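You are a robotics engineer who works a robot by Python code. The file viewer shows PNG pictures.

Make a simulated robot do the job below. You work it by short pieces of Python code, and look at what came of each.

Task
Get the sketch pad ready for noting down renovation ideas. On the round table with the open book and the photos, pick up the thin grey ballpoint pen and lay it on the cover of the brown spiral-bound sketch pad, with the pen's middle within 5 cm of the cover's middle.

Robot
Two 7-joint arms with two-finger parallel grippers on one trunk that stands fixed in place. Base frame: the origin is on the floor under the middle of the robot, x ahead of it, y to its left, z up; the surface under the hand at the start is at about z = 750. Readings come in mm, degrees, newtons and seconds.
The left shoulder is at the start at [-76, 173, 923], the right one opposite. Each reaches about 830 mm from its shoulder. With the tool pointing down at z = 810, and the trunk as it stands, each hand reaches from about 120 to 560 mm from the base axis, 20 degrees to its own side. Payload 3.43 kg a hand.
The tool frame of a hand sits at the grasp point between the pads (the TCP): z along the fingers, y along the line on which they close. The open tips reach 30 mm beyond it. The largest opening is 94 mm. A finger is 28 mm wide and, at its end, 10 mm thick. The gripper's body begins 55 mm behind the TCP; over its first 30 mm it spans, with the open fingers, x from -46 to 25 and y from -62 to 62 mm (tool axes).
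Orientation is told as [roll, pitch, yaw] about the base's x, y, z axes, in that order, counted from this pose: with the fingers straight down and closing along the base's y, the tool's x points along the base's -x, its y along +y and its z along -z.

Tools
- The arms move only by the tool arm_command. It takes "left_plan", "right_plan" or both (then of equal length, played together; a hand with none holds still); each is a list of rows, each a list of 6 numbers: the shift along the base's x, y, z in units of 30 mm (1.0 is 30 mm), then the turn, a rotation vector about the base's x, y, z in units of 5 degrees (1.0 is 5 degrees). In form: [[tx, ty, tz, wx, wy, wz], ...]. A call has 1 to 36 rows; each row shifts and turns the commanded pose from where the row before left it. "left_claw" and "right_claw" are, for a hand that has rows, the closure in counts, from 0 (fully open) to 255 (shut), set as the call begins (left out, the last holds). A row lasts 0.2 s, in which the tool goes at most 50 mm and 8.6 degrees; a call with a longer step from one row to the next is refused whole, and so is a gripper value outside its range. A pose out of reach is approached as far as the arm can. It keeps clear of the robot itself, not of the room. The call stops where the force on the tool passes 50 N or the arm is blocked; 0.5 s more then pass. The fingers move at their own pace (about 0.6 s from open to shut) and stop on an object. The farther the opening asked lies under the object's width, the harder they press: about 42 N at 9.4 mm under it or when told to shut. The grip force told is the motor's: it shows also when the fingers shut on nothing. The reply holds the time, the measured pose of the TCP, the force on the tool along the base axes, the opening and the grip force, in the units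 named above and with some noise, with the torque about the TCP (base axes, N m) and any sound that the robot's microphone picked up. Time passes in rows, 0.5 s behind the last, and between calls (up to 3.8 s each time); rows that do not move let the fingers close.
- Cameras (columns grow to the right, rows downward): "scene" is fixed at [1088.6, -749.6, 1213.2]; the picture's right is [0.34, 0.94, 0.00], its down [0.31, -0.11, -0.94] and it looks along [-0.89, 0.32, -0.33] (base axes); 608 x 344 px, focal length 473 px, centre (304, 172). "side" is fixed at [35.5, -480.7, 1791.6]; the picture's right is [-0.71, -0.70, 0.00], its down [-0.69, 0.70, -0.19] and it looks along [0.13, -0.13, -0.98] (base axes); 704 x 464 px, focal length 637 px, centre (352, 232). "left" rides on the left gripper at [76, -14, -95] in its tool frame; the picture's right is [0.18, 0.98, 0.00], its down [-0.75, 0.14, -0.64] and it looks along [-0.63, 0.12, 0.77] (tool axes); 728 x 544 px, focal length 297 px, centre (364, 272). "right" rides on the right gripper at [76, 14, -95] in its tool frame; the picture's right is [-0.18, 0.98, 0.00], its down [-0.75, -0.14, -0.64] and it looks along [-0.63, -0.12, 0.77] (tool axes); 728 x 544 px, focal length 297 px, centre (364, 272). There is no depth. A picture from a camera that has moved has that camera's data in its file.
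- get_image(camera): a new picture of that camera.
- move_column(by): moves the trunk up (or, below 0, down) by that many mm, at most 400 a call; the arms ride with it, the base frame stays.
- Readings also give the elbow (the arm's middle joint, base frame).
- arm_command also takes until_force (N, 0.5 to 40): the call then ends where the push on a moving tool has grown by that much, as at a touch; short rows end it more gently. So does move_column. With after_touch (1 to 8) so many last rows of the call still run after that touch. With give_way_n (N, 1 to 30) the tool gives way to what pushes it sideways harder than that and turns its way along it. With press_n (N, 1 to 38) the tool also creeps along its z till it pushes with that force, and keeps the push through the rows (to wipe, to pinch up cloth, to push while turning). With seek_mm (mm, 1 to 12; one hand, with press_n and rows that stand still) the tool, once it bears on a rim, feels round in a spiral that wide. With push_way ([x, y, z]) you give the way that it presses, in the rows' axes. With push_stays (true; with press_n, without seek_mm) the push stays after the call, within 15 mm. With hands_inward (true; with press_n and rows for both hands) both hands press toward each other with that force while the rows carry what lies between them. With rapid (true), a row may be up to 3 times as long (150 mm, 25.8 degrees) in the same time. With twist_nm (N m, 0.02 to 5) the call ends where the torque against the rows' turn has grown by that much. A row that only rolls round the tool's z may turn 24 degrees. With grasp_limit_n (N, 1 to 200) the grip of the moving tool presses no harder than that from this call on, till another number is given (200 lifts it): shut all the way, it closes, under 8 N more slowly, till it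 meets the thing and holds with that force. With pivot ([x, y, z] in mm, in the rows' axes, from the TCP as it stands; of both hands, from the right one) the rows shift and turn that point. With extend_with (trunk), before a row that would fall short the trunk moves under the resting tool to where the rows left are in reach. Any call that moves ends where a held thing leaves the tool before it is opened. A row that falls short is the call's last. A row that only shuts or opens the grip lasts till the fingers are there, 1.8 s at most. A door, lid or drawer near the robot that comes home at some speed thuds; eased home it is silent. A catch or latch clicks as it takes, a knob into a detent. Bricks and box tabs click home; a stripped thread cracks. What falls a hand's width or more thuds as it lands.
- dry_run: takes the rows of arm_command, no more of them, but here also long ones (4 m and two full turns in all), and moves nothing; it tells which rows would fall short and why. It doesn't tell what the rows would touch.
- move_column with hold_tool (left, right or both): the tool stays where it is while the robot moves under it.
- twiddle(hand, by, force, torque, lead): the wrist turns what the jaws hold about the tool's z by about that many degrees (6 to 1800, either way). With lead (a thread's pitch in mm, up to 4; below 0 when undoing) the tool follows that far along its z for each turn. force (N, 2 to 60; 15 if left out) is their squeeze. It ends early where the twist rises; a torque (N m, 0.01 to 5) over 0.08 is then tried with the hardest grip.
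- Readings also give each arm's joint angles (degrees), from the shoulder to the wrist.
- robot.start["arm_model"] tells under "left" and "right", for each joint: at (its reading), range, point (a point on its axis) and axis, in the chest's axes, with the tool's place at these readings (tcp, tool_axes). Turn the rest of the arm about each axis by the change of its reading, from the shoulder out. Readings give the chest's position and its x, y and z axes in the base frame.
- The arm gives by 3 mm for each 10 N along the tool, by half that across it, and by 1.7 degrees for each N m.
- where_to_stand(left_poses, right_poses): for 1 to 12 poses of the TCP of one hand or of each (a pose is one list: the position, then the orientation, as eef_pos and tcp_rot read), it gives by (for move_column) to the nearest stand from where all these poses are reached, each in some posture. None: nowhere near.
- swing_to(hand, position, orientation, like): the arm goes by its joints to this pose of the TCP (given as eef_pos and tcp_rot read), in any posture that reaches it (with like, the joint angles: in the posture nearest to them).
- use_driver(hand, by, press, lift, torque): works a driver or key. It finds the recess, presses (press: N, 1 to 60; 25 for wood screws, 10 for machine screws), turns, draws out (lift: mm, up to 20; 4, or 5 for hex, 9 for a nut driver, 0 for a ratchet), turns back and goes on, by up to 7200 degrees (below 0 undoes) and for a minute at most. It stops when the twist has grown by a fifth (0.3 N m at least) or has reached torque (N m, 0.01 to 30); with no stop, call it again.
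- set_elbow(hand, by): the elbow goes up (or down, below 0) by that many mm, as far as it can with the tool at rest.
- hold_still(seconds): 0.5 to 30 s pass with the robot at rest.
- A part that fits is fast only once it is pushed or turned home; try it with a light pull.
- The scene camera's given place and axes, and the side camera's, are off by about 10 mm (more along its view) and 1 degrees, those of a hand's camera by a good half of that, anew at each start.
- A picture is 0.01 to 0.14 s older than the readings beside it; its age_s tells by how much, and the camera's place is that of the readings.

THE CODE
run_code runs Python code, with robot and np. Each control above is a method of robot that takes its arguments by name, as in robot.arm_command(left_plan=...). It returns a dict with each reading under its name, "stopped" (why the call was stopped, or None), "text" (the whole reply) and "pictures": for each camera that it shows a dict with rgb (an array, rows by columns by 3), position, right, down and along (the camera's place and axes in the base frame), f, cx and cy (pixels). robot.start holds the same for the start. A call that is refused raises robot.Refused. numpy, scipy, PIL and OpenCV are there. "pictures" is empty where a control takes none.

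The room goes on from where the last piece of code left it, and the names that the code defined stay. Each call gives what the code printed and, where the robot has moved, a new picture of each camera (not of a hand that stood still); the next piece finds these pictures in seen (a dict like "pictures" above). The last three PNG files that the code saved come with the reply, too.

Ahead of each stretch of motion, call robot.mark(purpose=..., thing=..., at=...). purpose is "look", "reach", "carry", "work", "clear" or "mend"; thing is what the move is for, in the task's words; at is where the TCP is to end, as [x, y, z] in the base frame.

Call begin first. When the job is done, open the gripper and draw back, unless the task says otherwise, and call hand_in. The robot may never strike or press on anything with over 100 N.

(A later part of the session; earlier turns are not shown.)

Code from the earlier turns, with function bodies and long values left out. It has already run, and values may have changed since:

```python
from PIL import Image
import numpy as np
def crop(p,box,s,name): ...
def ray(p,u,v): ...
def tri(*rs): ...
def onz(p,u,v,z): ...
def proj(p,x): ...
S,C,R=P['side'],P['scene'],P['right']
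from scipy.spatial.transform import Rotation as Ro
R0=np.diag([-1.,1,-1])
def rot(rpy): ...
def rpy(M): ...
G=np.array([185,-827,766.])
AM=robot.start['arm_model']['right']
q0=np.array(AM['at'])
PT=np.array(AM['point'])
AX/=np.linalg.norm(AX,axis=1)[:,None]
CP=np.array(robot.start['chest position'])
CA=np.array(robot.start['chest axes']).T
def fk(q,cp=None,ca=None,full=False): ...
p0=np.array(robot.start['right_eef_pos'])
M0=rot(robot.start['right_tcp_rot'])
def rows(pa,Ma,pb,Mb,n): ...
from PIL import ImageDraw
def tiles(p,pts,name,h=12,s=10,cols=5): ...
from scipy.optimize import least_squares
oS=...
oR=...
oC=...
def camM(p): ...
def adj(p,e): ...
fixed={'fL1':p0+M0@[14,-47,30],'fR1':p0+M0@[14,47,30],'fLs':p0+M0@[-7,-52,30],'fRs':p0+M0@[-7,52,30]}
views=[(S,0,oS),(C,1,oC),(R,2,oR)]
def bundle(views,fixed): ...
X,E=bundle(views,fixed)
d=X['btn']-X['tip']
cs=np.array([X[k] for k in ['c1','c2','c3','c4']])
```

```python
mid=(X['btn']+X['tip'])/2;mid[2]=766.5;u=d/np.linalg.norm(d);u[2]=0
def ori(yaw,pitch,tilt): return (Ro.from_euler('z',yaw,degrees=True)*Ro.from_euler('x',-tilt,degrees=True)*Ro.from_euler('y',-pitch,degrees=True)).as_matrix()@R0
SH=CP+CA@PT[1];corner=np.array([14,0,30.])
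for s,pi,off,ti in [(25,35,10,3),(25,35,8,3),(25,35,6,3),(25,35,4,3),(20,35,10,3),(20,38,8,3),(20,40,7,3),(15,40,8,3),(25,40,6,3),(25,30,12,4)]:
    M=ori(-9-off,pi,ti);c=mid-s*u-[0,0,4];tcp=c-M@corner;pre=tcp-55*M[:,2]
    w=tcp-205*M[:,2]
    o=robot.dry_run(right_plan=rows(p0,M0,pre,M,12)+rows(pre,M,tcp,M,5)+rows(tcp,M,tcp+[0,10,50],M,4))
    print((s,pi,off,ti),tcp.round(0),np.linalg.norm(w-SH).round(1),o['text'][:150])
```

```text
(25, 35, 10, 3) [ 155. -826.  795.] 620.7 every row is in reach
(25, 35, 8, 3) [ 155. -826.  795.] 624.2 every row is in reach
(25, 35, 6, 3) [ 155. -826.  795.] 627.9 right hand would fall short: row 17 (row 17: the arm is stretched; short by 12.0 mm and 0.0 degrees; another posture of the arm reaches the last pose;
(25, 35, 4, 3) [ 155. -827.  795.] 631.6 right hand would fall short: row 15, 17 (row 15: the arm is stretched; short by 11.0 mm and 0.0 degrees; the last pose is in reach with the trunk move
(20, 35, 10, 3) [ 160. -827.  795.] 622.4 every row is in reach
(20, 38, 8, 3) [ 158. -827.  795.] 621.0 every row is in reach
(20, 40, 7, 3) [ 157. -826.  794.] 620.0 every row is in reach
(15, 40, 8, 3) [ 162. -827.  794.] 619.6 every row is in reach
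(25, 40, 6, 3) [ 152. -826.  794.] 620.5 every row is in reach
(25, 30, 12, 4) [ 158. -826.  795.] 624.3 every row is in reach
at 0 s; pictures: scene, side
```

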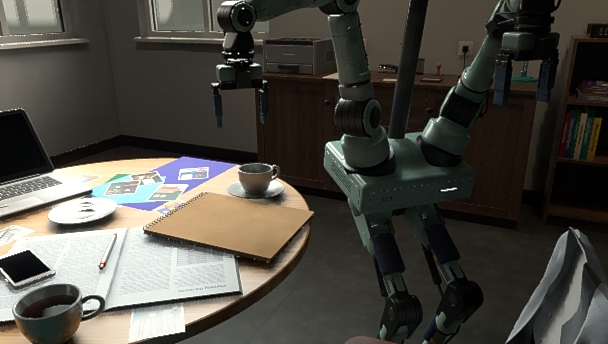

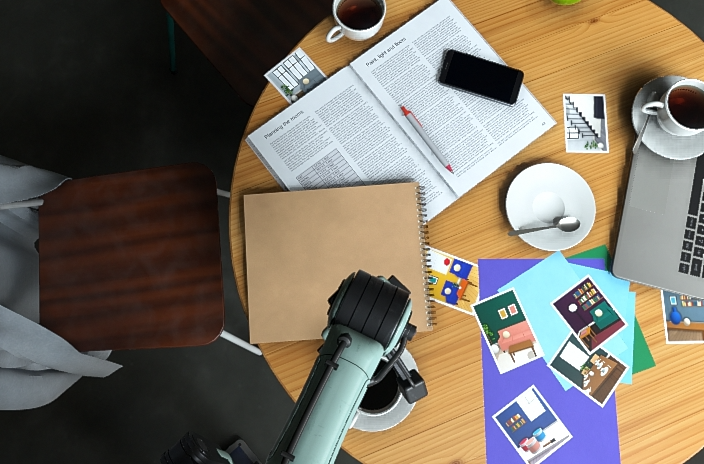

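```python
for s,pi,off,ti in [(25,35,7,3),(25,35,6,3),(25,35,4,3),(25,35,0,3),(25,35,0,0),(10,25,0,4),(10,25,0,8),(10,15,0,8),(10,15,0,12),(10,25,8,4),(10,0,0,15),(10,0,0,20)]:
    M=ori(-9-off,pi,ti);c=mid-s*u-[0,0,4];tcp=c-M@corner;pre=tcp-55*M[:,2]
    w=tcp-205*M[:,2]
    o=robot.dry_run(right_plan=rows(p0,M0,pre+[0,60,0],M,12)+rows(pre+[0,60,0],M,tcp,M,1))
    print((s,pi,off,ti),(w-SH).round(0),np.linalg.norm(w-SH).round(1),o['text'])
print()
# what the trunk adds: farthest forward / sideways poses
for pos in [(500,-173,800),(560,-173,800),(600,-173,800),(650,-173,800),(600,-173,700),(650,-173,650),(160,-700,800),(160,-720,800),(160,-740,800),(160,-760,800)]:
    print(pos,np.linalg.norm(np.array(pos)+[0,0,205]-SH).round(0),robot.where_to_stand(right_poses=[list(pos)+[0,0,0]])['text'])
```

```text
(25, 35, 7, 3) [ 121. -613.   41.] 626.1 every row is in reach
(25, 35, 6, 3) [ 121. -615.   41.] 627.9 right hand would fall short: row 13 (row 13: the arm is stretched; short by 5.0 mm and 0.0 degrees; the last pose is in reach with the trunk moved by 50.0 mm; with extend_with the robot looks for a place from which the rows are in reach)
(25, 35, 4, 3) [ 119. -619.   41.] 631.6 right hand would fall short: row 13 (row 13: the arm is stretched; short by 9.0 mm and 0.0 degrees; no clear posture reaches the last pose from here; it does with the tool turned by [-24.0, 5.0, -17.0] degrees about the base axes; with extend_with the robot looks for a place from which the rows are in reach)
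(25, 35, 0, 3) [ 117. -627.   41.] 639.3 right hand would fall short: row 13 (row 13: the arm is stretched; short by 19.0 mm and 0.0 degrees; no clear posture reaches the last pose from here; it does with the tool turned by [-24.0, 3.0, -17.0] degrees about the base axes; with extend_with the robot looks for a place from which the rows are in reach)
(25, 35, 0, 0) [ 115. -638.   41.] 649.2 right hand would fall short: row 13 (row 13: the arm is stretched; short by 31.0 mm and 0.0 degrees; no clear posture reaches the last pose from here; it does with the tool turned by [-24.0, 4.0, -17.0] degrees about the base axes; with extend_with the robot looks for a place from which the rows are in reach)
(10, 25, 0, 4) [ 169. -631.   59.] 655.4 right hand would fall short: row 13 (row 13: the arm is stretched; short by 40.0 mm and 0.0 degrees; no clear posture reaches the last pose from here; it does with the tool turned by [-27.0, 3.0, -13.0] degrees about the base axes; with extend_with the robot looks for a place from which the rows are in reach)
(10, 25, 0, 8) [ 171. -616.   57.] 641.5 right hand would fall short: row 13 (row 13: the arm is stretched; short by 23.0 mm and 0.0 degrees; no clear posture reaches the last pose from here; it does with the tool turned by [-27.0, 2.0, -13.0] degrees about the base axes; with extend_with the robot looks for a place from which the rows are in reach)
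(10, 15, 0, 8) [ 210. -620.   69.] 658.4 right hand would fall short: row 13 (row 13: the arm is stretched; short by 46.0 mm and 0.0 degrees; no clear posture reaches the last pose from here; it does with the tool turned by [-29.0, 3.0, -8.0] degrees about the base axes; with extend_with the robot looks for a place from which the rows are in reach)
(10, 15, 0, 12) [ 213. -605.   66.] 644.2 right hand would fall short: row 13 (row 13: the arm is stretched; short by 26.0 mm and 0.0 degrees; no clear posture reaches the last pose from here; it does with the tool turned by [-29.0, 3.0, -8.0] degrees about the base axes; with extend_with the robot looks for a place from which the rows are in reach)
(10, 25, 8, 4) [ 173. -619.   59.] 645.8 right hand would fall short: row 13 (row 13: the arm is stretched; short by 28.0 mm and 0.0 degrees; no clear posture reaches the last pose from here; it does with the tool turned by [-26.0, 7.0, -13.0] degrees about the base axes; with extend_with the robot looks for a place from which the rows are in reach)
(10, 0, 0, 15) [ 275. -601.   67.] 664.7 right hand would fall short: row 13 (row 13: the arm is stretched; short by 62.0 mm and 0.0 degrees; no clear posture reaches the last pose from here; it does with the tool turned by [-24.0, -17.0, 6.0] degrees about the base axes; with extend_with the robot looks for a place from which the rows are in reach)
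(10, 0, 0, 20) [ 278. -582.   61.] 648.0 right hand would fall short: row 13 (row 13: the arm is stretched; short by 35.0 mm and 0.0 degrees; no clear posture reaches the last pose from here; it does with the tool turned by [-30.0, 5.0, 0.0] degrees about the base axes; with extend_with the robot looks for a place from which the rows are in reach)

(500, -173, 800) 583.0 by: 100.0
(560, -173, 800) 643.0 by: None
(600, -173, 800) 682.0 by: None
(650, -173, 800) 732.0 by: None
(600, -173, 700) 677.0 by: None
(650, -173, 650) 730.0 by: None
(160, -700, 800) 584.0 by: 100.0
(160, -720, 800) 602.0 by: 100.0
(160, -740, 800) 621.0 by: None
(160, -760, 800) 639.0 by: None
at 0 s; pictures: scene, side
```

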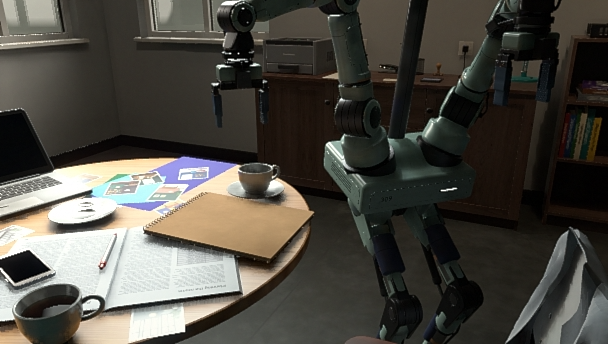

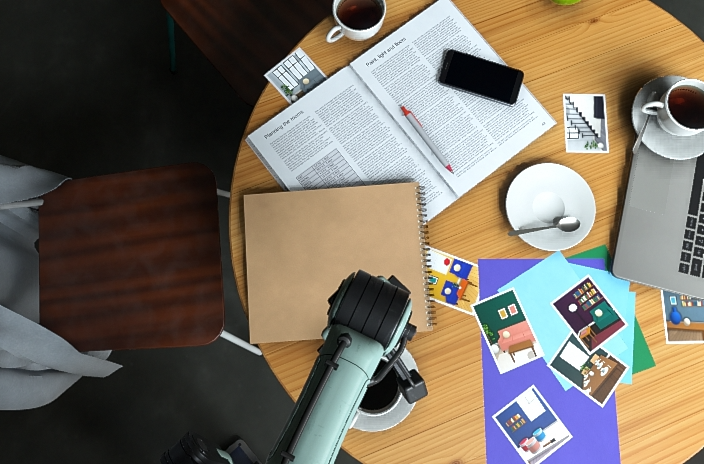

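```python
def path_rows(poses):
    out=[]
    for (pa,Ma),(pb,Mb) in zip(poses[:-1],poses[1:]):
        out.append([float(v) for v in list((pb-pa)/30)+list(Ro.from_matrix(Mb@Ma.T).as_rotvec(degrees=True)/5)])
    return out
def ease(t): t=np.clip(t,0,1);return t*t*(3-2*t)
def slerp(Ma,Mb,s): return Ro.from_rotvec(Ro.from_matrix(Mb@Ma.T).as_rotvec()*s).as_matrix()@Ma
def line(pa,Ma,pb,Mb,n): return [(pa+(pb-pa)*ease(i/n),slerp(Ma,Mb,ease(i/n))) for i in range(n+1)]
def pose(o): return np.array(o['right_eef_pos']),rot(o['right_tcp_rot'])
def show(o): print('stopped:',o['stopped']);print('\n'.join(l for l in o['text'].split('\n') if not l.startswith('left')))
Mg=ori(-20.5,36,4);c=mid-25*u-[0,0,4];tg=c-Mg@corner;pre=tg-40*Mg[:,2]
print(tg,pre,np.linalg.norm(tg-205*Mg[:,2]-SH),np.linalg.norm(pre-205*Mg[:,2]-SH))
pl=path_rows(line(p0,M0,pre,Mg,15))
t=robot.dry_run(right_plan=pl)['text'];print(t)
assert 'every row' in t
robot.mark(purpose='reach',thing='thin grey ballpoint pen',at=[float(v) for v in tg])
o1=robot.arm_command(right_plan=pl,right_claw=170);show(o1)
```

```text
[ 154.61439175 -825.19201499  794.92033621] [ 133.38245434 -814.84373283  827.20218699] 613.2514125437589 602.0855474870958
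every row is in reach
stopped: None
t: 3.5
right_eef_pos: [133.3, -815.5, 826.6]
right_tcp_rot: [-4.8, -35.8, -17.7]
right_contact_force: [0.7, 0.6, -0.5]
right_ft_torque: [0.01, 0.02, 0.0]
right_grip_width: 31.7
right_finger_force: 0.1
right_joint angles: [72.9, 41.7, -19.4, 43.8, 58.7, 62.5, -83.0]
right_elbow: [3.8, -464.0, 1037.3]
right joints allow a turn about the tool's z of: [250.0, -90.0]
trunk travel left (down, up): [-200.0, 135.0]
chest position: [-106.8, 0.7, 927.7]
chest axes: [[0.9831, 0.0, -0.183], [0.0, 1.0, 0.0001], [0.183, -0.0001, 0.9831]]
at 3 s; pictures: scene, right, side
```

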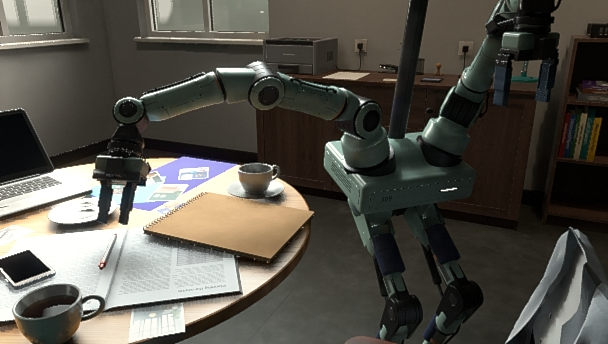

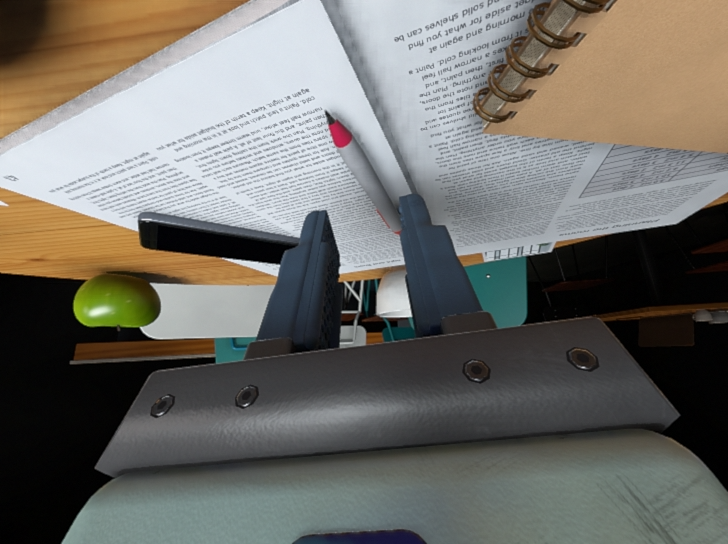

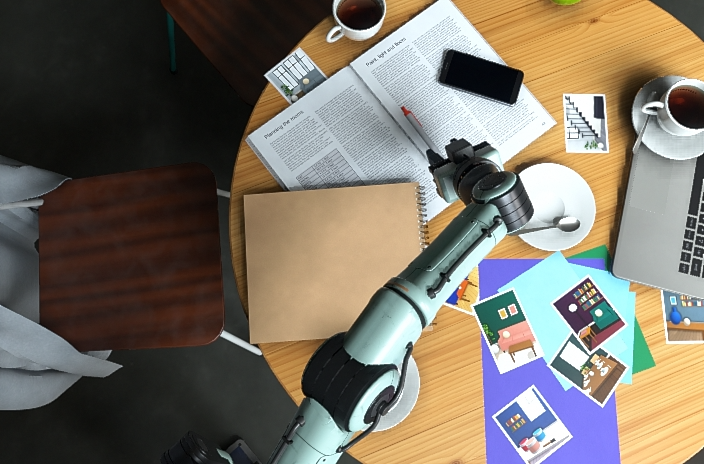

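```python
R1,C1,S1=seen['right'],seen['scene'],seen['side'];p1,M1=pose(o1)
print({a:np.round(b,3).tolist() for a,b in R1.items() if a!='rgb'})
for k in ['tip','btn','c2','gut']: print(k,proj(adj(R1,E[2]),X[k]).round(1))
oR1={'tip':(325,110),'c2':(484,133.5),'gL1':(326,211),'gR1':(399,197),'gLo':(306,213),'gRo':(420,194),'cl':(336,149),'cr':(353,139),'bkA':(0,156),'hole':(487,126)}
tiles(R1,oR1,'a.png')
crop(R1,(280,95,460,275),6,'b.png');crop(C1,(80,180,160,280),10,'c.png')
for y in [-15.85,15.85]: print(proj(adj(R1,E[2]),p1+M1@[14,y,30]).round(1),proj(adj(C1,E[1]),p1+M1@[14,y,30]).round(1),proj(adj(S1,E[0]),p1+M1@[-14,y,30]).round(1))
```

```text
{'position': [27.8, -758.4, 858.1], 'right': [0.486, 0.873, 0.039], 'down': [0.192, -0.151, 0.97], 'along': [0.852, -0.464, -0.241], 'f': 297.2, 'cx': 364.0, 'cy': 272.0, 'age_s': 0.031}
tip [322.6 117.2]
btn [402.9 239.8]
c2 [485.5 137.5]
gut [317.7 -15.8]
[327.4 210.3] [107.3 225.4] [448.5 140.3]
[397.2 198.3] [122.9 226.2] [430.7 148.5]
at 3 s; pictures: a.png, b.png, c.png
```

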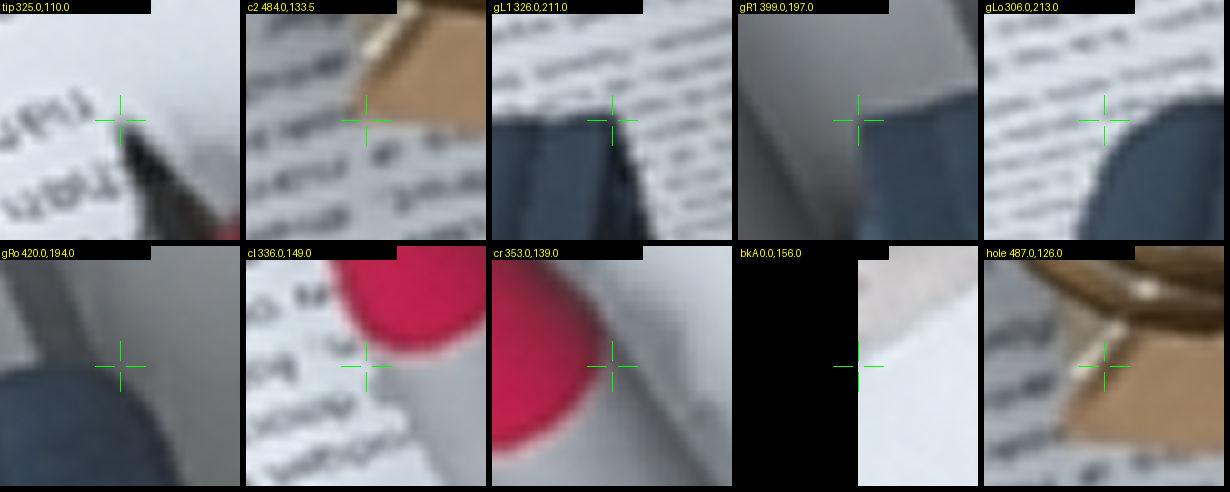

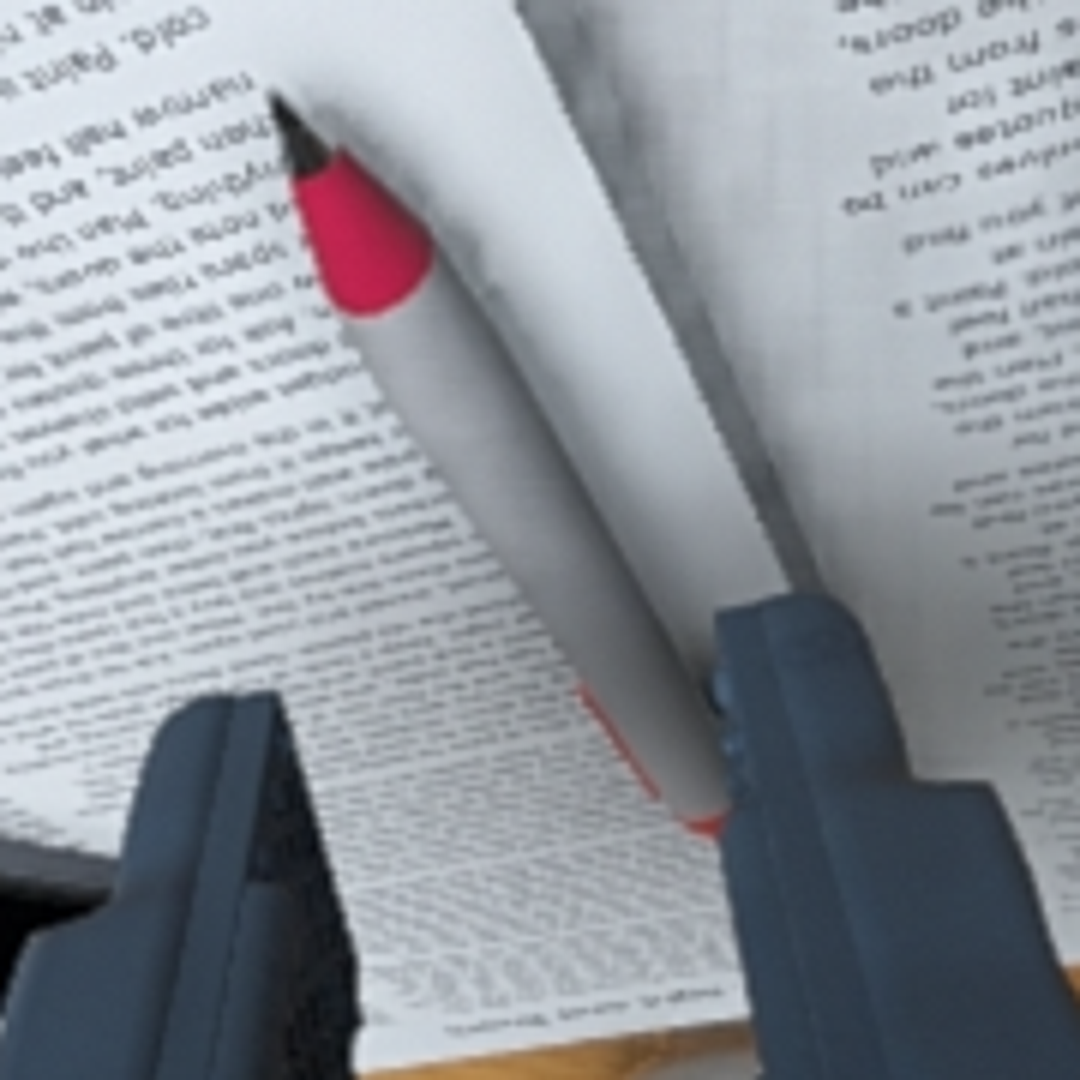

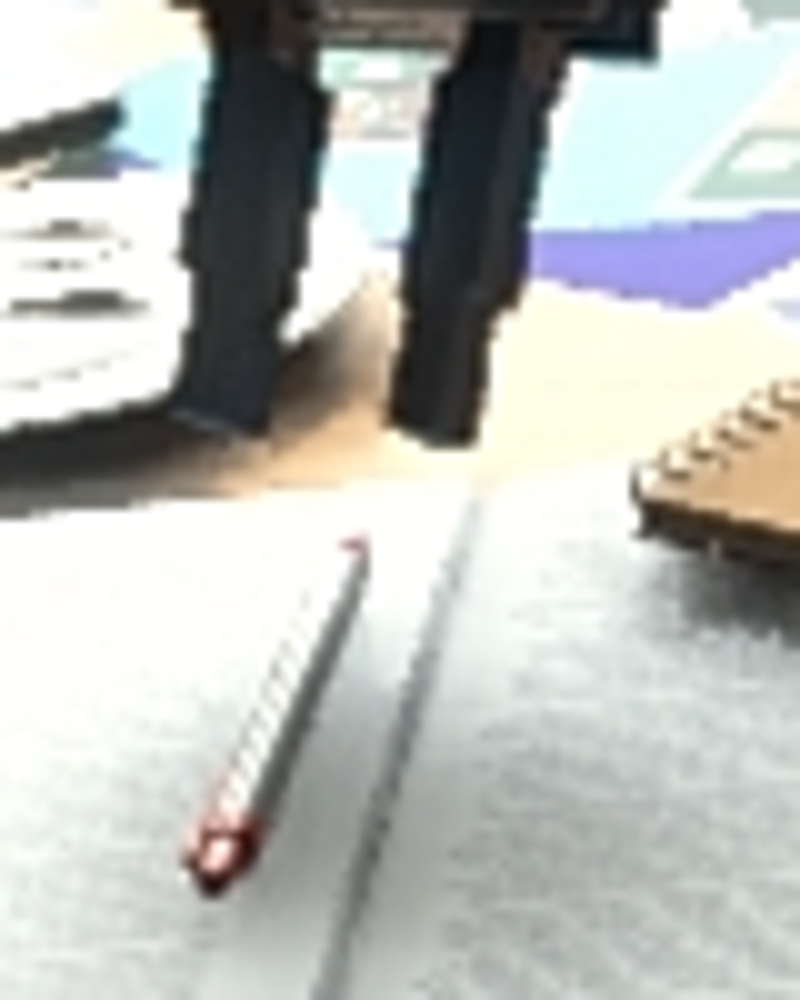

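```python
fixed.update({'gL1':p1+M1@[14,-15.85,30],'gR1':p1+M1@[14,15.85,30]})
views2=views+[(R1,2,{'tip':(325,110),'c2':(482.3,133.2),'gL1':(326.3,210.2),'gR1':(399,196.7)}),(C1,1,{'gL1':(106.8,223.9),'gR1':(122.4,224.7)})]
X,E=bundle(views2,fixed)
d=X['btn']-X['tip'];print('len',np.linalg.norm(d),'yaw',np.degrees(np.arctan2(d[1],d[0])),'mid',(X['btn']+X['tip'])/2)
cs=np.array([X[k] for k in ['c1','c2','c3','c4']]);print('pad',cs.mean(0),np.linalg.svd(cs-cs.mean(0))[2][2])
Ra=adj(R1,E[2])
for uv in [(325,110),(344.5,142.5),(367,177),(386.7,207)]: print(onz(Ra,*uv,X['tip'][2]))
a,b=ray(Ra,280+470/6,95+520/6)[1],ray(Ra,280+572/6,95+460/6)[1]
print('diam',np.arccos(a@b)*np.linalg.norm(onz(Ra,367,177,X['tip'][2])-Ra['position']))
for uv in [(280+520/6,95),(280+790/6,95+590/6)]: print('gutter',onz(Ra,*uv,X['tip'][2]-7))
im=Image.fromarray(R1['rgb']).crop((280,95,460,275)).resize((1080,1080),Image.BICUBIC);dr=ImageDraw.Draw(im)
for s in np.linspace(0,1,15):
    q=(proj(Ra,X['tip']+s*d)-[280,95])*6;dr.ellipse([*(q-3),*(q+3)],fill=(0,255,0))
im.save('a.png')
```

```text
cost 14.18345281734133 table 748.2
[[ 1.91 -0.46 -0.62  0.09  0.61 -0.42]
 [-1.68  3.46 -7.31  0.18  0.15  0.36]
 [-3.3  -0.94  5.62  0.09  0.72  0.38]]
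bk1 [ 408.4 -623.1  757.4] [2.4 1.5 2. ]
btn [ 257.8 -844.7  767.1] [1.9 1.3 1.9]
c1 [ 335.4 -547.2  765.2] [2.1 1.3 1.8]
c2 [ 145.2 -767.2  775.2] [1.2 0.5 0.9]
c3 [ -39.1 -607.4  769.3] [1.  1.  2.2]
c4 [ 152.1 -387.3  759.9] [2.1 1.6 2.6]
gut [  81.6 -799.8  753.9] [1.2 1.1 1.5]
lb [ -69.7 -732.7  748.7] [1.  1.4 1.8]
ph1 [ -54.8 -683.7  748.7] [1.  1.2 1.8]
ph2 [ -85.2 -756.6  748.6] [1.  1.5 1.8]
purp [ -12.3 -748.6  748.9] [1.  1.2 1.7]
red [  20.1 -708.3  748.7] [1.1 1.1 1.8]
spoon [ -17.5 -809.9  765.4] [1.  2.2 2.8]
tip [ 114.  -821.8  762.4] [1.3 0.9 1.3]
len 145.70885548824455 yaw -9.04733860853314 mid [ 185.88306243 -833.22786273  764.74650546]
pad [ 148.38936408 -577.25312934  767.39991795] [0.00438121 0.04002674 0.999189  ]
[ 113.9 -821.7  762.4]
[ 134.8 -825.5  762.4]
[ 166.6 -830.4  762.4]
[ 207.6 -836.5  762.4]
diam 11.077890711572019
gutter [ 122.6 -806.8  755.4]
gutter [ 211.6 -819.   755.4]
at 3 s; pictures: a.png
```

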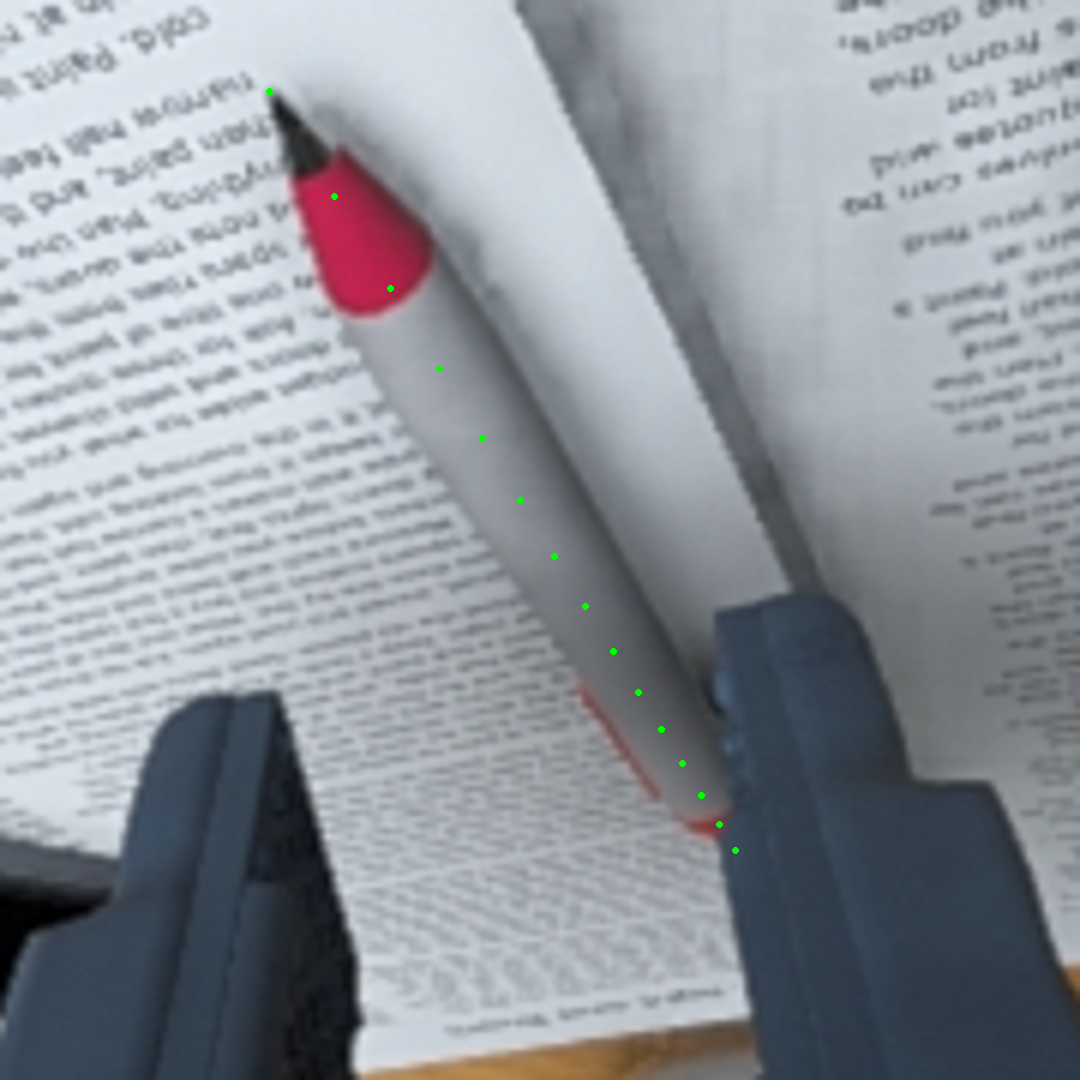

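```python
u=d.copy();u[2]=0;u/=np.linalg.norm(u)
mid=(X['btn']+X['tip'])/2;mid[2]=763
c=mid-22*u;c[2]=762.5
ta=c-Mg@corner
print(ta,np.linalg.norm(ta-205*Mg[:,2]-SH))
ctrl=ta+[0,0,12]
ps=[]
for s in [0,.12,.24,.36,.48,.6,.72,.84,.93,1]:
    ps.append(((1-s)**2*p1+2*s*(1-s)*ctrl+s*s*ta,Mg))
for i in range(1,9): ps.append((ta-[0,0,.85*i],Mg))
pl=path_rows(ps)+[[0,0,0.8/30,0,0,0]]
print(robot.dry_run(right_plan=pl)['text'])
robot.mark(purpose='reach',thing='thin grey ballpoint pen',at=[float(v) for v in ta-[0,0,3.5]])
o2=robot.arm_command(right_plan=pl,right_claw=192,until_force=2.5,after_touch=1);show(o2)
p2,M2=pose(o2);print('corner',p2+M2@corner)
```

```text
[ 159.04281682 -825.43599945  794.92033621] 614.3934153133774
every row is in reach
stopped: None
t: 7.8
right_eef_pos: [158.4, -826.5, 793.0]
right_tcp_rot: [-5.0, -36.0, -17.7]
right_contact_force: [-0.1, 0.1, 0.2]
right_ft_torque: [0.0, 0.03, 0.0]
right_grip_width: 23.6
right_finger_force: 0.1
right_joint angles: [71.9, 49.3, -19.2, 34.1, 57.9, 61.3, -78.6]
right_elbow: [7.1, -477.8, 995.5]
right joints allow a turn about the tool's z of: [250.0, -100.0]
a touch in row 17; it went on from row 18
trunk travel left (down, up): [-200.0, 135.0]
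chest position: [-106.8, 0.8, 927.7]
chest axes: [[0.9831, 0.0, -0.1829], [0.0, 1.0, 0.0], [0.1829, 0.0, 0.9831]]
corner [ 163.54986911 -830.88813034  760.59285325]
at 8 s; pictures: scene, right, side
```

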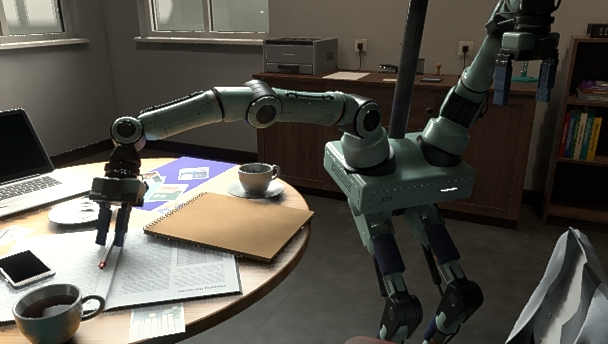

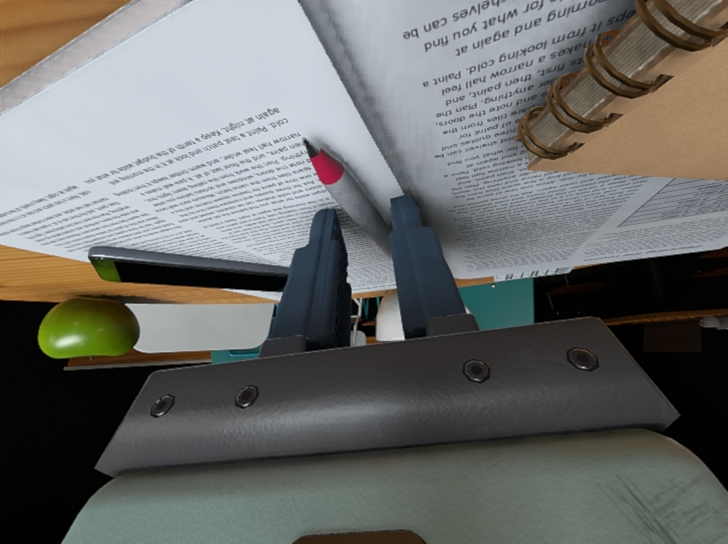

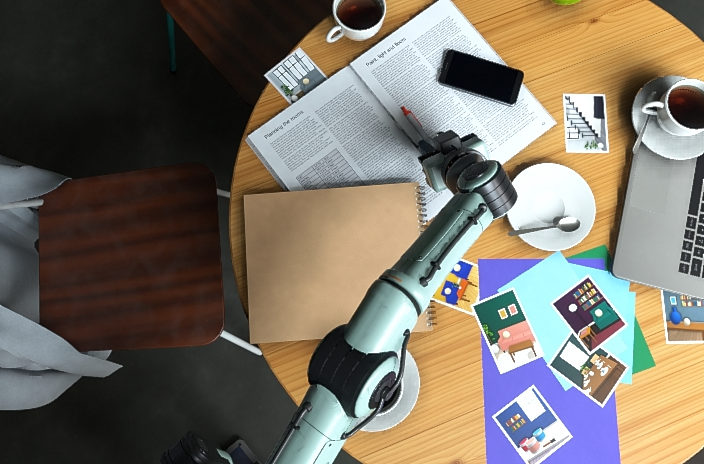

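```python
R2,C2=seen['right'],seen['scene']
Ra=adj(R2,E[2])
im=Image.fromarray(R2['rgb']).crop((280,115,460,295)).resize((1080,1080),Image.BICUBIC);dr=ImageDraw.Draw(im)
for s in np.linspace(0,1,15):
    q=(proj(Ra,X['tip']+s*d)-[280,115])*6;dr.ellipse([*(q-3),*(q+3)],fill=(0,255,0))
for y in [-11.8,0,11.8]:
    q=(proj(Ra,p2+M2@[14,y,30])-[280,115])*6;dr.ellipse([*(q-3),*(q+3)],fill=(255,255,0))
im.save('a.png');crop(C2,(75,205,155,285),10,'c.png')
print(tri(ray(Ra,304,137),ray(adj(R1,E[2]),325,110),ray(adj(R,E[2]),*oR['tip'])))
```

```text
(array([ 112.7, -819.9,  764.7]), [0.8, 0.8, 0.1])
at 8 s; pictures: a.png, c.png
```

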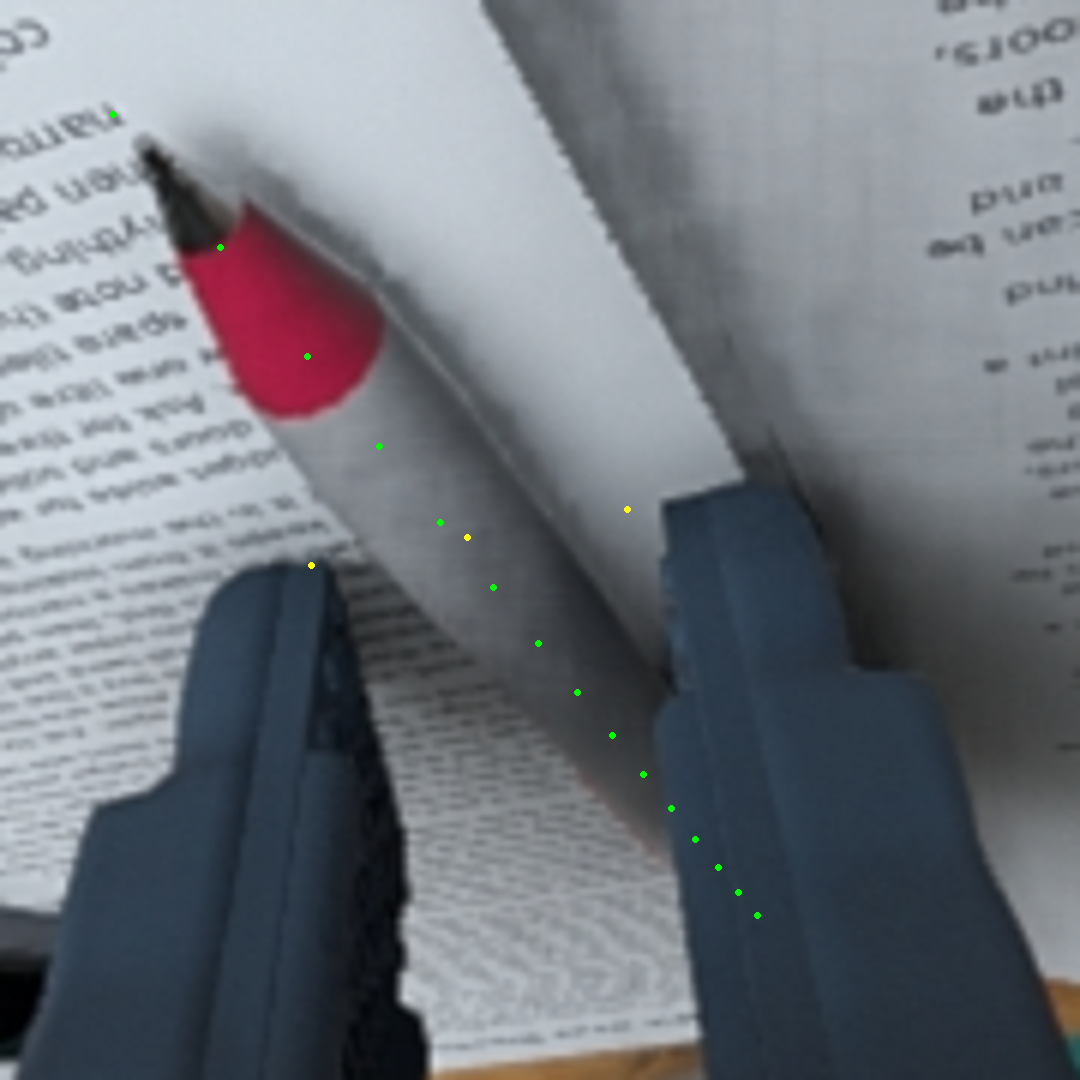

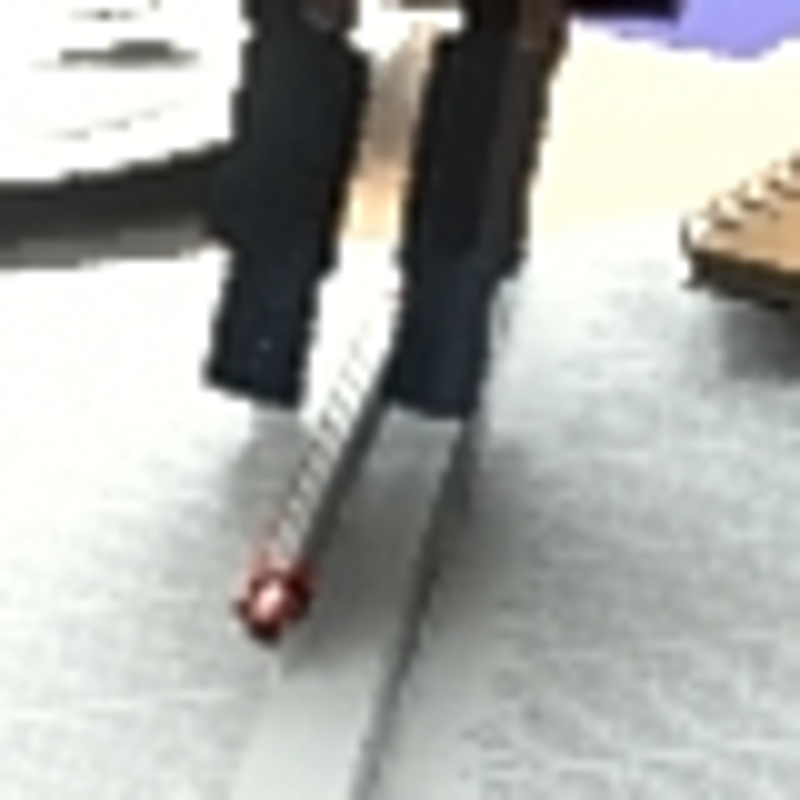

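```python
robot.mark(purpose='reach',thing='thin grey ballpoint pen',at=[float(v) for v in p2-[0,0,.7]])
o3=robot.arm_command(right_plan=[[0,0,-.35/30,0,0,0]]*2+[[0]*6]*3,right_claw=255,grasp_limit_n=15);show(o3)
p3,M3=pose(o3);print('corner',p3+M3@corner)
R3=robot.get_image(camera='right')['pictures']['right'];crop(R3,(280,115,460,295),6,'a.png')
```

```text
stopped: None
t: 10.0
right_eef_pos: [158.4, -826.2, 793.3]
right_tcp_rot: [-4.8, -35.9, -17.8]
right_contact_force: [-0.2, 0.5, -0.1]
right_mean force: [-0.1, -0.04, -0.01]
right_ft_torque: [-0.01, 0.0, 0.05]
right_grip_width: 9.1
right_finger_force: 25.4
right_joint angles: [71.9, 49.2, -19.2, 34.3, 57.9, 61.3, -78.6]
right_elbow: [7.1, -479.0, 996.1]
right joints allow a turn about the tool's z of: [250.0, -100.0]
trunk travel left (down, up): [-200.0, 135.0]
chest position: [-106.8, 0.8, 927.7]
chest axes: [[0.9831, 0.0, -0.183], [0.0, 1.0, 0.0], [0.183, 0.0, 0.9831]]
corner [ 163.52522924 -830.48207957  760.87476569]
at 10 s; pictures: scene, right, side, a.png
```

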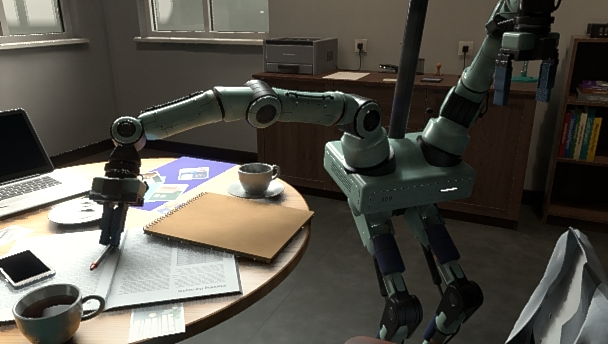

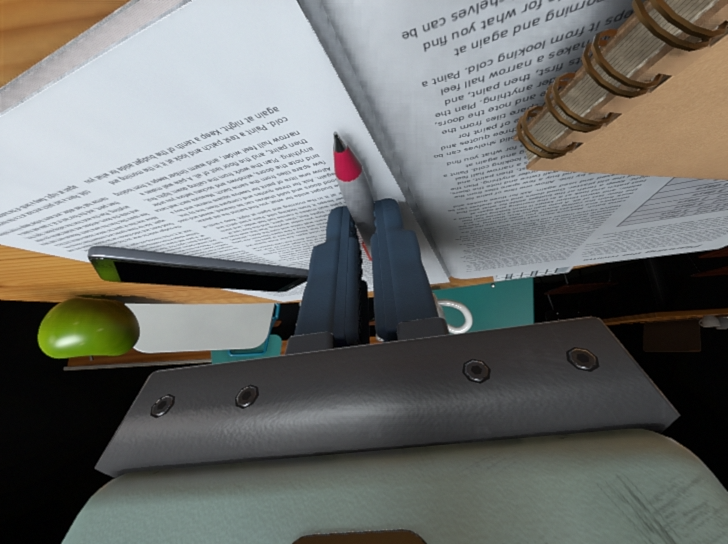

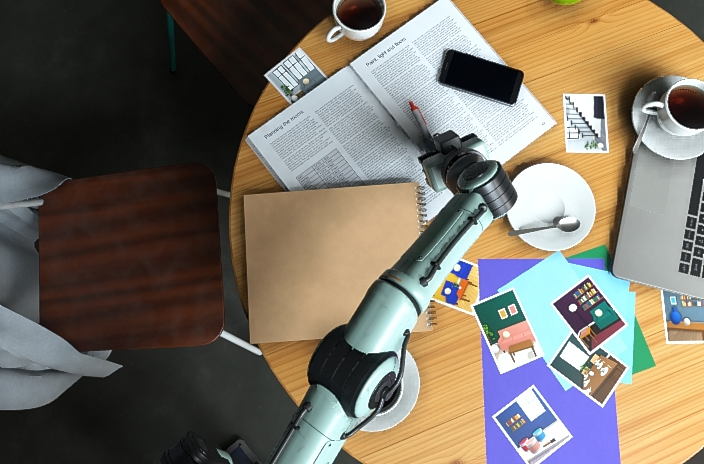

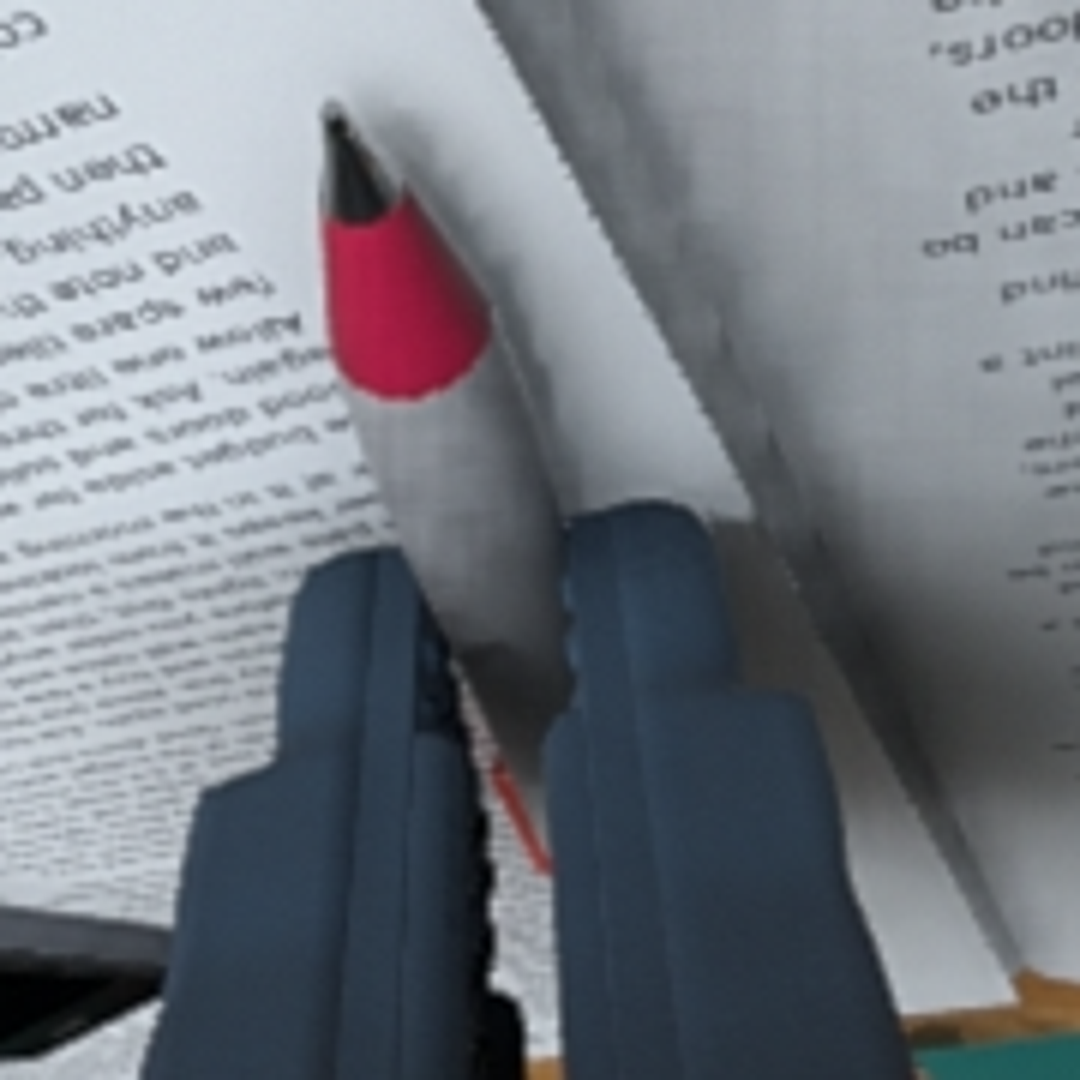

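```python
Ra=adj(R3,E[2]);Sa=adj(seen['side'],E[0])
tipw=onz(Ra,280+333/6,115+108/6,764);btnw=onz(Sa,411.3,101.8,764)
dd=btnw-tipw;print(tipw,btnw,np.linalg.norm(dd),np.degrees(np.arctan2(dd[1],dd[0])))
tipT=M3.T@(tipw-p3);btnT=M3.T@(btnw-p3);midT=(tipT+btnT)/2;print(tipT,btnT)
pc=cs.mean(0);pn=np.linalg.svd(cs-pc)[2][2];pn*=np.sign(pn[2])
Mp=ori(-95,38.2,0)
tp=pc+5.5*pn-Mp@midT;print('place tcp',tp,[round((tp+Mp@v-pc)@pn,1) for v in (tipT,btnT,corner)])
ca=p3+M3@corner;cb=tp+Mp@corner+[0,0,16]
N=24;ps=[]
for i in range(N+1):
    t=i/N;c=ca+(cb-ca)*ease((t-.1)/.87)
    c[2]=ca[2]+55*ease(t/.34)+(cb[2]-ca[2]-55)*ease((t-.62)/.38)
    M=slerp(M3,Mp,ease((t-.14)/.68));ps.append((c-M@corner,M))
for p,M in ps[::2]: print(p.round(0),(p+M@tipT).round(0),(p+M@btnT).round(0),(p+M@[76,14,-95]).round(0),np.linalg.norm(p-205*M[:,2]-SH).round(0))
pl=path_rows(ps);print(np.linalg.norm(np.array(pl)[:,:3],axis=1).max()*30,np.linalg.norm(np.array(pl)[:,3:],axis=1).max()*5)
print(robot.dry_run(right_plan=pl+[[0,0,-.7,0,0,0]])['text'])
q=np.array(o3['right_joint angles'])
for p,M in ps[1:]:
    qq=q.copy()
    def r(x):
        a,B=fk(x);return np.concatenate([a-p,3*Ro.from_matrix(B@M.T).as_rotvec(degrees=True),.05*(x-qq)])
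    q=least_squares(r,q).x;print(q.round(0),fk(q,full=True)[2][3].round(0))
```

```text
[ 117.6 -811.7  764. ] [ 253.8 -863.2  764. ] 145.6114349905254 -20.712628424601146
[52.23887576  1.19129307 -1.74948007] [-65.56007825   0.95367468  83.84280914]
place tcp [ 150.01358216 -546.4381381   801.03329001] [np.float64(5.6), np.float64(5.4), np.float64(2.3)]
[ 158. -826.  793.] [ 118. -812.  764.] [ 254. -863.  764.] [  54. -770.  824.] 615.0
[ 158. -826.  802.] [ 118. -812.  772.] [ 254. -863.  772.] [  54. -770.  833.] 616.0
[ 158. -822.  820.] [ 117. -807.  791.] [ 253. -859.  791.] [  54. -765.  851.] 612.0
[ 158. -804.  839.] [ 118. -786.  809.] [ 249. -849.  810.] [  59. -738.  869.] 589.0
[ 157. -776.  848.] [ 121. -752.  818.] [ 240. -836.  820.] [  70. -695.  878.] 550.0
[ 156. -741.  848.] [ 127. -710.  818.] [ 225. -817.  821.] [  87. -643.  877.] 504.0
[ 155. -702.  848.] [ 134. -665.  817.] [ 205. -792.  822.] [ 111. -591.  876.] 461.0
[ 154. -662.  848.] [ 143. -621.  817.] [ 182. -761.  823.] [ 136. -544.  876.] 427.0
[ 153. -624.  847.] [ 151. -582.  816.] [ 162. -727.  822.] [ 158. -505.  874.] 402.0
[ 152. -591.  840.] [ 155. -548.  809.] [ 148. -694.  814.] [ 172. -473.  867.] 383.0
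[ 151. -565.  830.] [ 156. -523.  799.] [ 143. -668.  804.] [ 175. -448.  857.] 364.0
[ 150. -549.  821.] [ 155. -508.  790.] [ 142. -652.  796.] [ 174. -433.  849.] 351.0
[ 150. -546.  817.] [ 155. -505.  786.] [ 142. -649.  792.] [ 174. -430.  845.] 348.0
20.080887414138264 6.831574122811537
every row is in reach
[ 72.  50. -19.  33.  58.  62. -78.] [   8. -478.  991.]
[ 72.  49. -20.  32.  58.  63. -77.] [   7. -478.  993.]
[ 72.  49. -20.  32.  57.  63. -76.] [   7. -477.  997.]
[ 71.  46. -20.  36.  57.  63. -77.] [  10. -472. 1011.]
[ 70.  42. -20.  43.  57.  60. -78.] [  16. -462. 1034.]
[ 67.  37. -21.  52.  57.  56. -78.] [  22. -449. 1060.]
[ 64.  31. -21.  61.  57.  51. -77.] [  27. -432. 1086.]
[ 61.  27. -22.  70.  57.  44. -75.] [  31. -415. 1109.]
[ 57.  22. -23.  78.  56.  37. -72.] [  33. -397. 1128.]
[ 53.  18. -25.  86.  55.  29. -66.] [  33. -380. 1146.]
[ 47.  14. -27.  92.  51.  22. -58.] [  32. -363. 1161.]
[ 36.  12. -34.  98.  43.  15. -44.] [  34. -346. 1173.]
[ 17.  11. -52. 103.  33.  11. -26.] [  43. -327. 1181.]
[ -6.  14. -75. 107.  31.  10. -15.] [  64. -303. 1184.]
[-18.  20. -88. 110.  34.  11.  -8.] [  88. -276. 1181.]
[-24.  25. -95. 113.  37.  12.  -3.] [ 109. -251. 1176.]
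[-28.  30. -99. 115.  39.  14.   2.] [ 126. -230. 1168.]
[ -30.   34. -101.  117.   41.   15.    6.] [ 138. -212. 1161.]
[ -32.   36. -102.  120.   42.   15.    8.] [ 145. -198. 1157.]
[ -34.   37. -102.  122.   43.   14.    8.] [ 146. -190. 1157.]
[ -35.   38. -102.  124.   44.   12.    9.] [ 145. -184. 1158.]
[ -36.   38. -102.  125.   44.   11.    9.] [ 145. -181. 1158.]
[ -36.   38. -102.  125.   44.   11.    9.] [ 145. -181. 1158.]
[ -36.   38. -101.  125.   44.   11.    9.] [ 145. -181. 1158.]
at 10 s; pictures: scene, side
```

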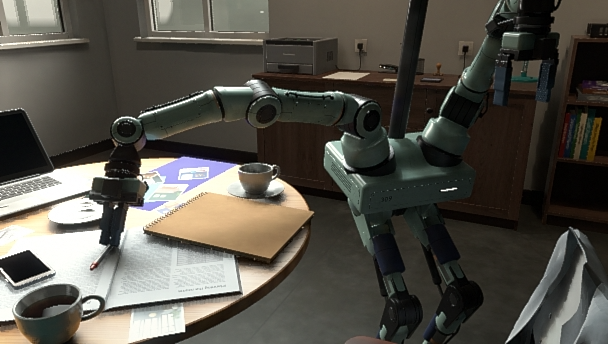

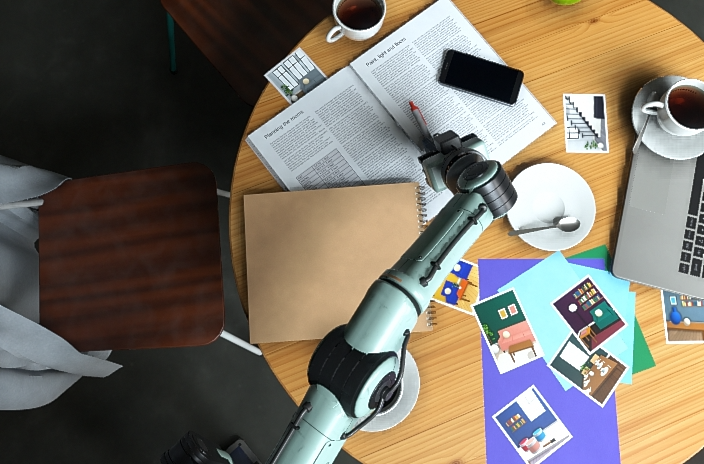

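```python
robot.mark(purpose='carry',thing='thin grey ballpoint pen to the cover of the sketch pad',at=[float(v) for v in tp])
o4=robot.arm_command(right_plan=pl);show(o4)
p4,M4=pose(o4)
print([round((p4+M4@v-pc)@pn,1) for v in (tipT,btnT,corner)])
```

```text
stopped: None
t: 15.1
right_eef_pos: [149.9, -545.1, 815.1]
right_tcp_rot: [-0.4, -38.2, -94.7]
right_contact_force: [0.0, -0.3, 0.1]
right_ft_torque: [0.0, -0.04, 0.02]
right_grip_width: 9.1
right_finger_force: 25.1
right_joint angles: [-37.3, 34.6, -99.8, 125.7, 23.0, 8.2, 29.1]
right_elbow: [136.1, -189.6, 1169.0]
right joints allow a turn about the tool's z of: [190.0, -290.0]
trunk travel left (down, up): [-200.0, 135.0]
chest position: [-106.0, -0.0, 929.9]
chest axes: [[0.9832, 0.0, -0.1828], [0.0, 1.0, 0.0], [0.1828, 0.0, 0.9832]]
[np.float64(19.7), np.float64(19.5), np.float64(16.4)]
at 15 s; pictures: scene, right, side
```

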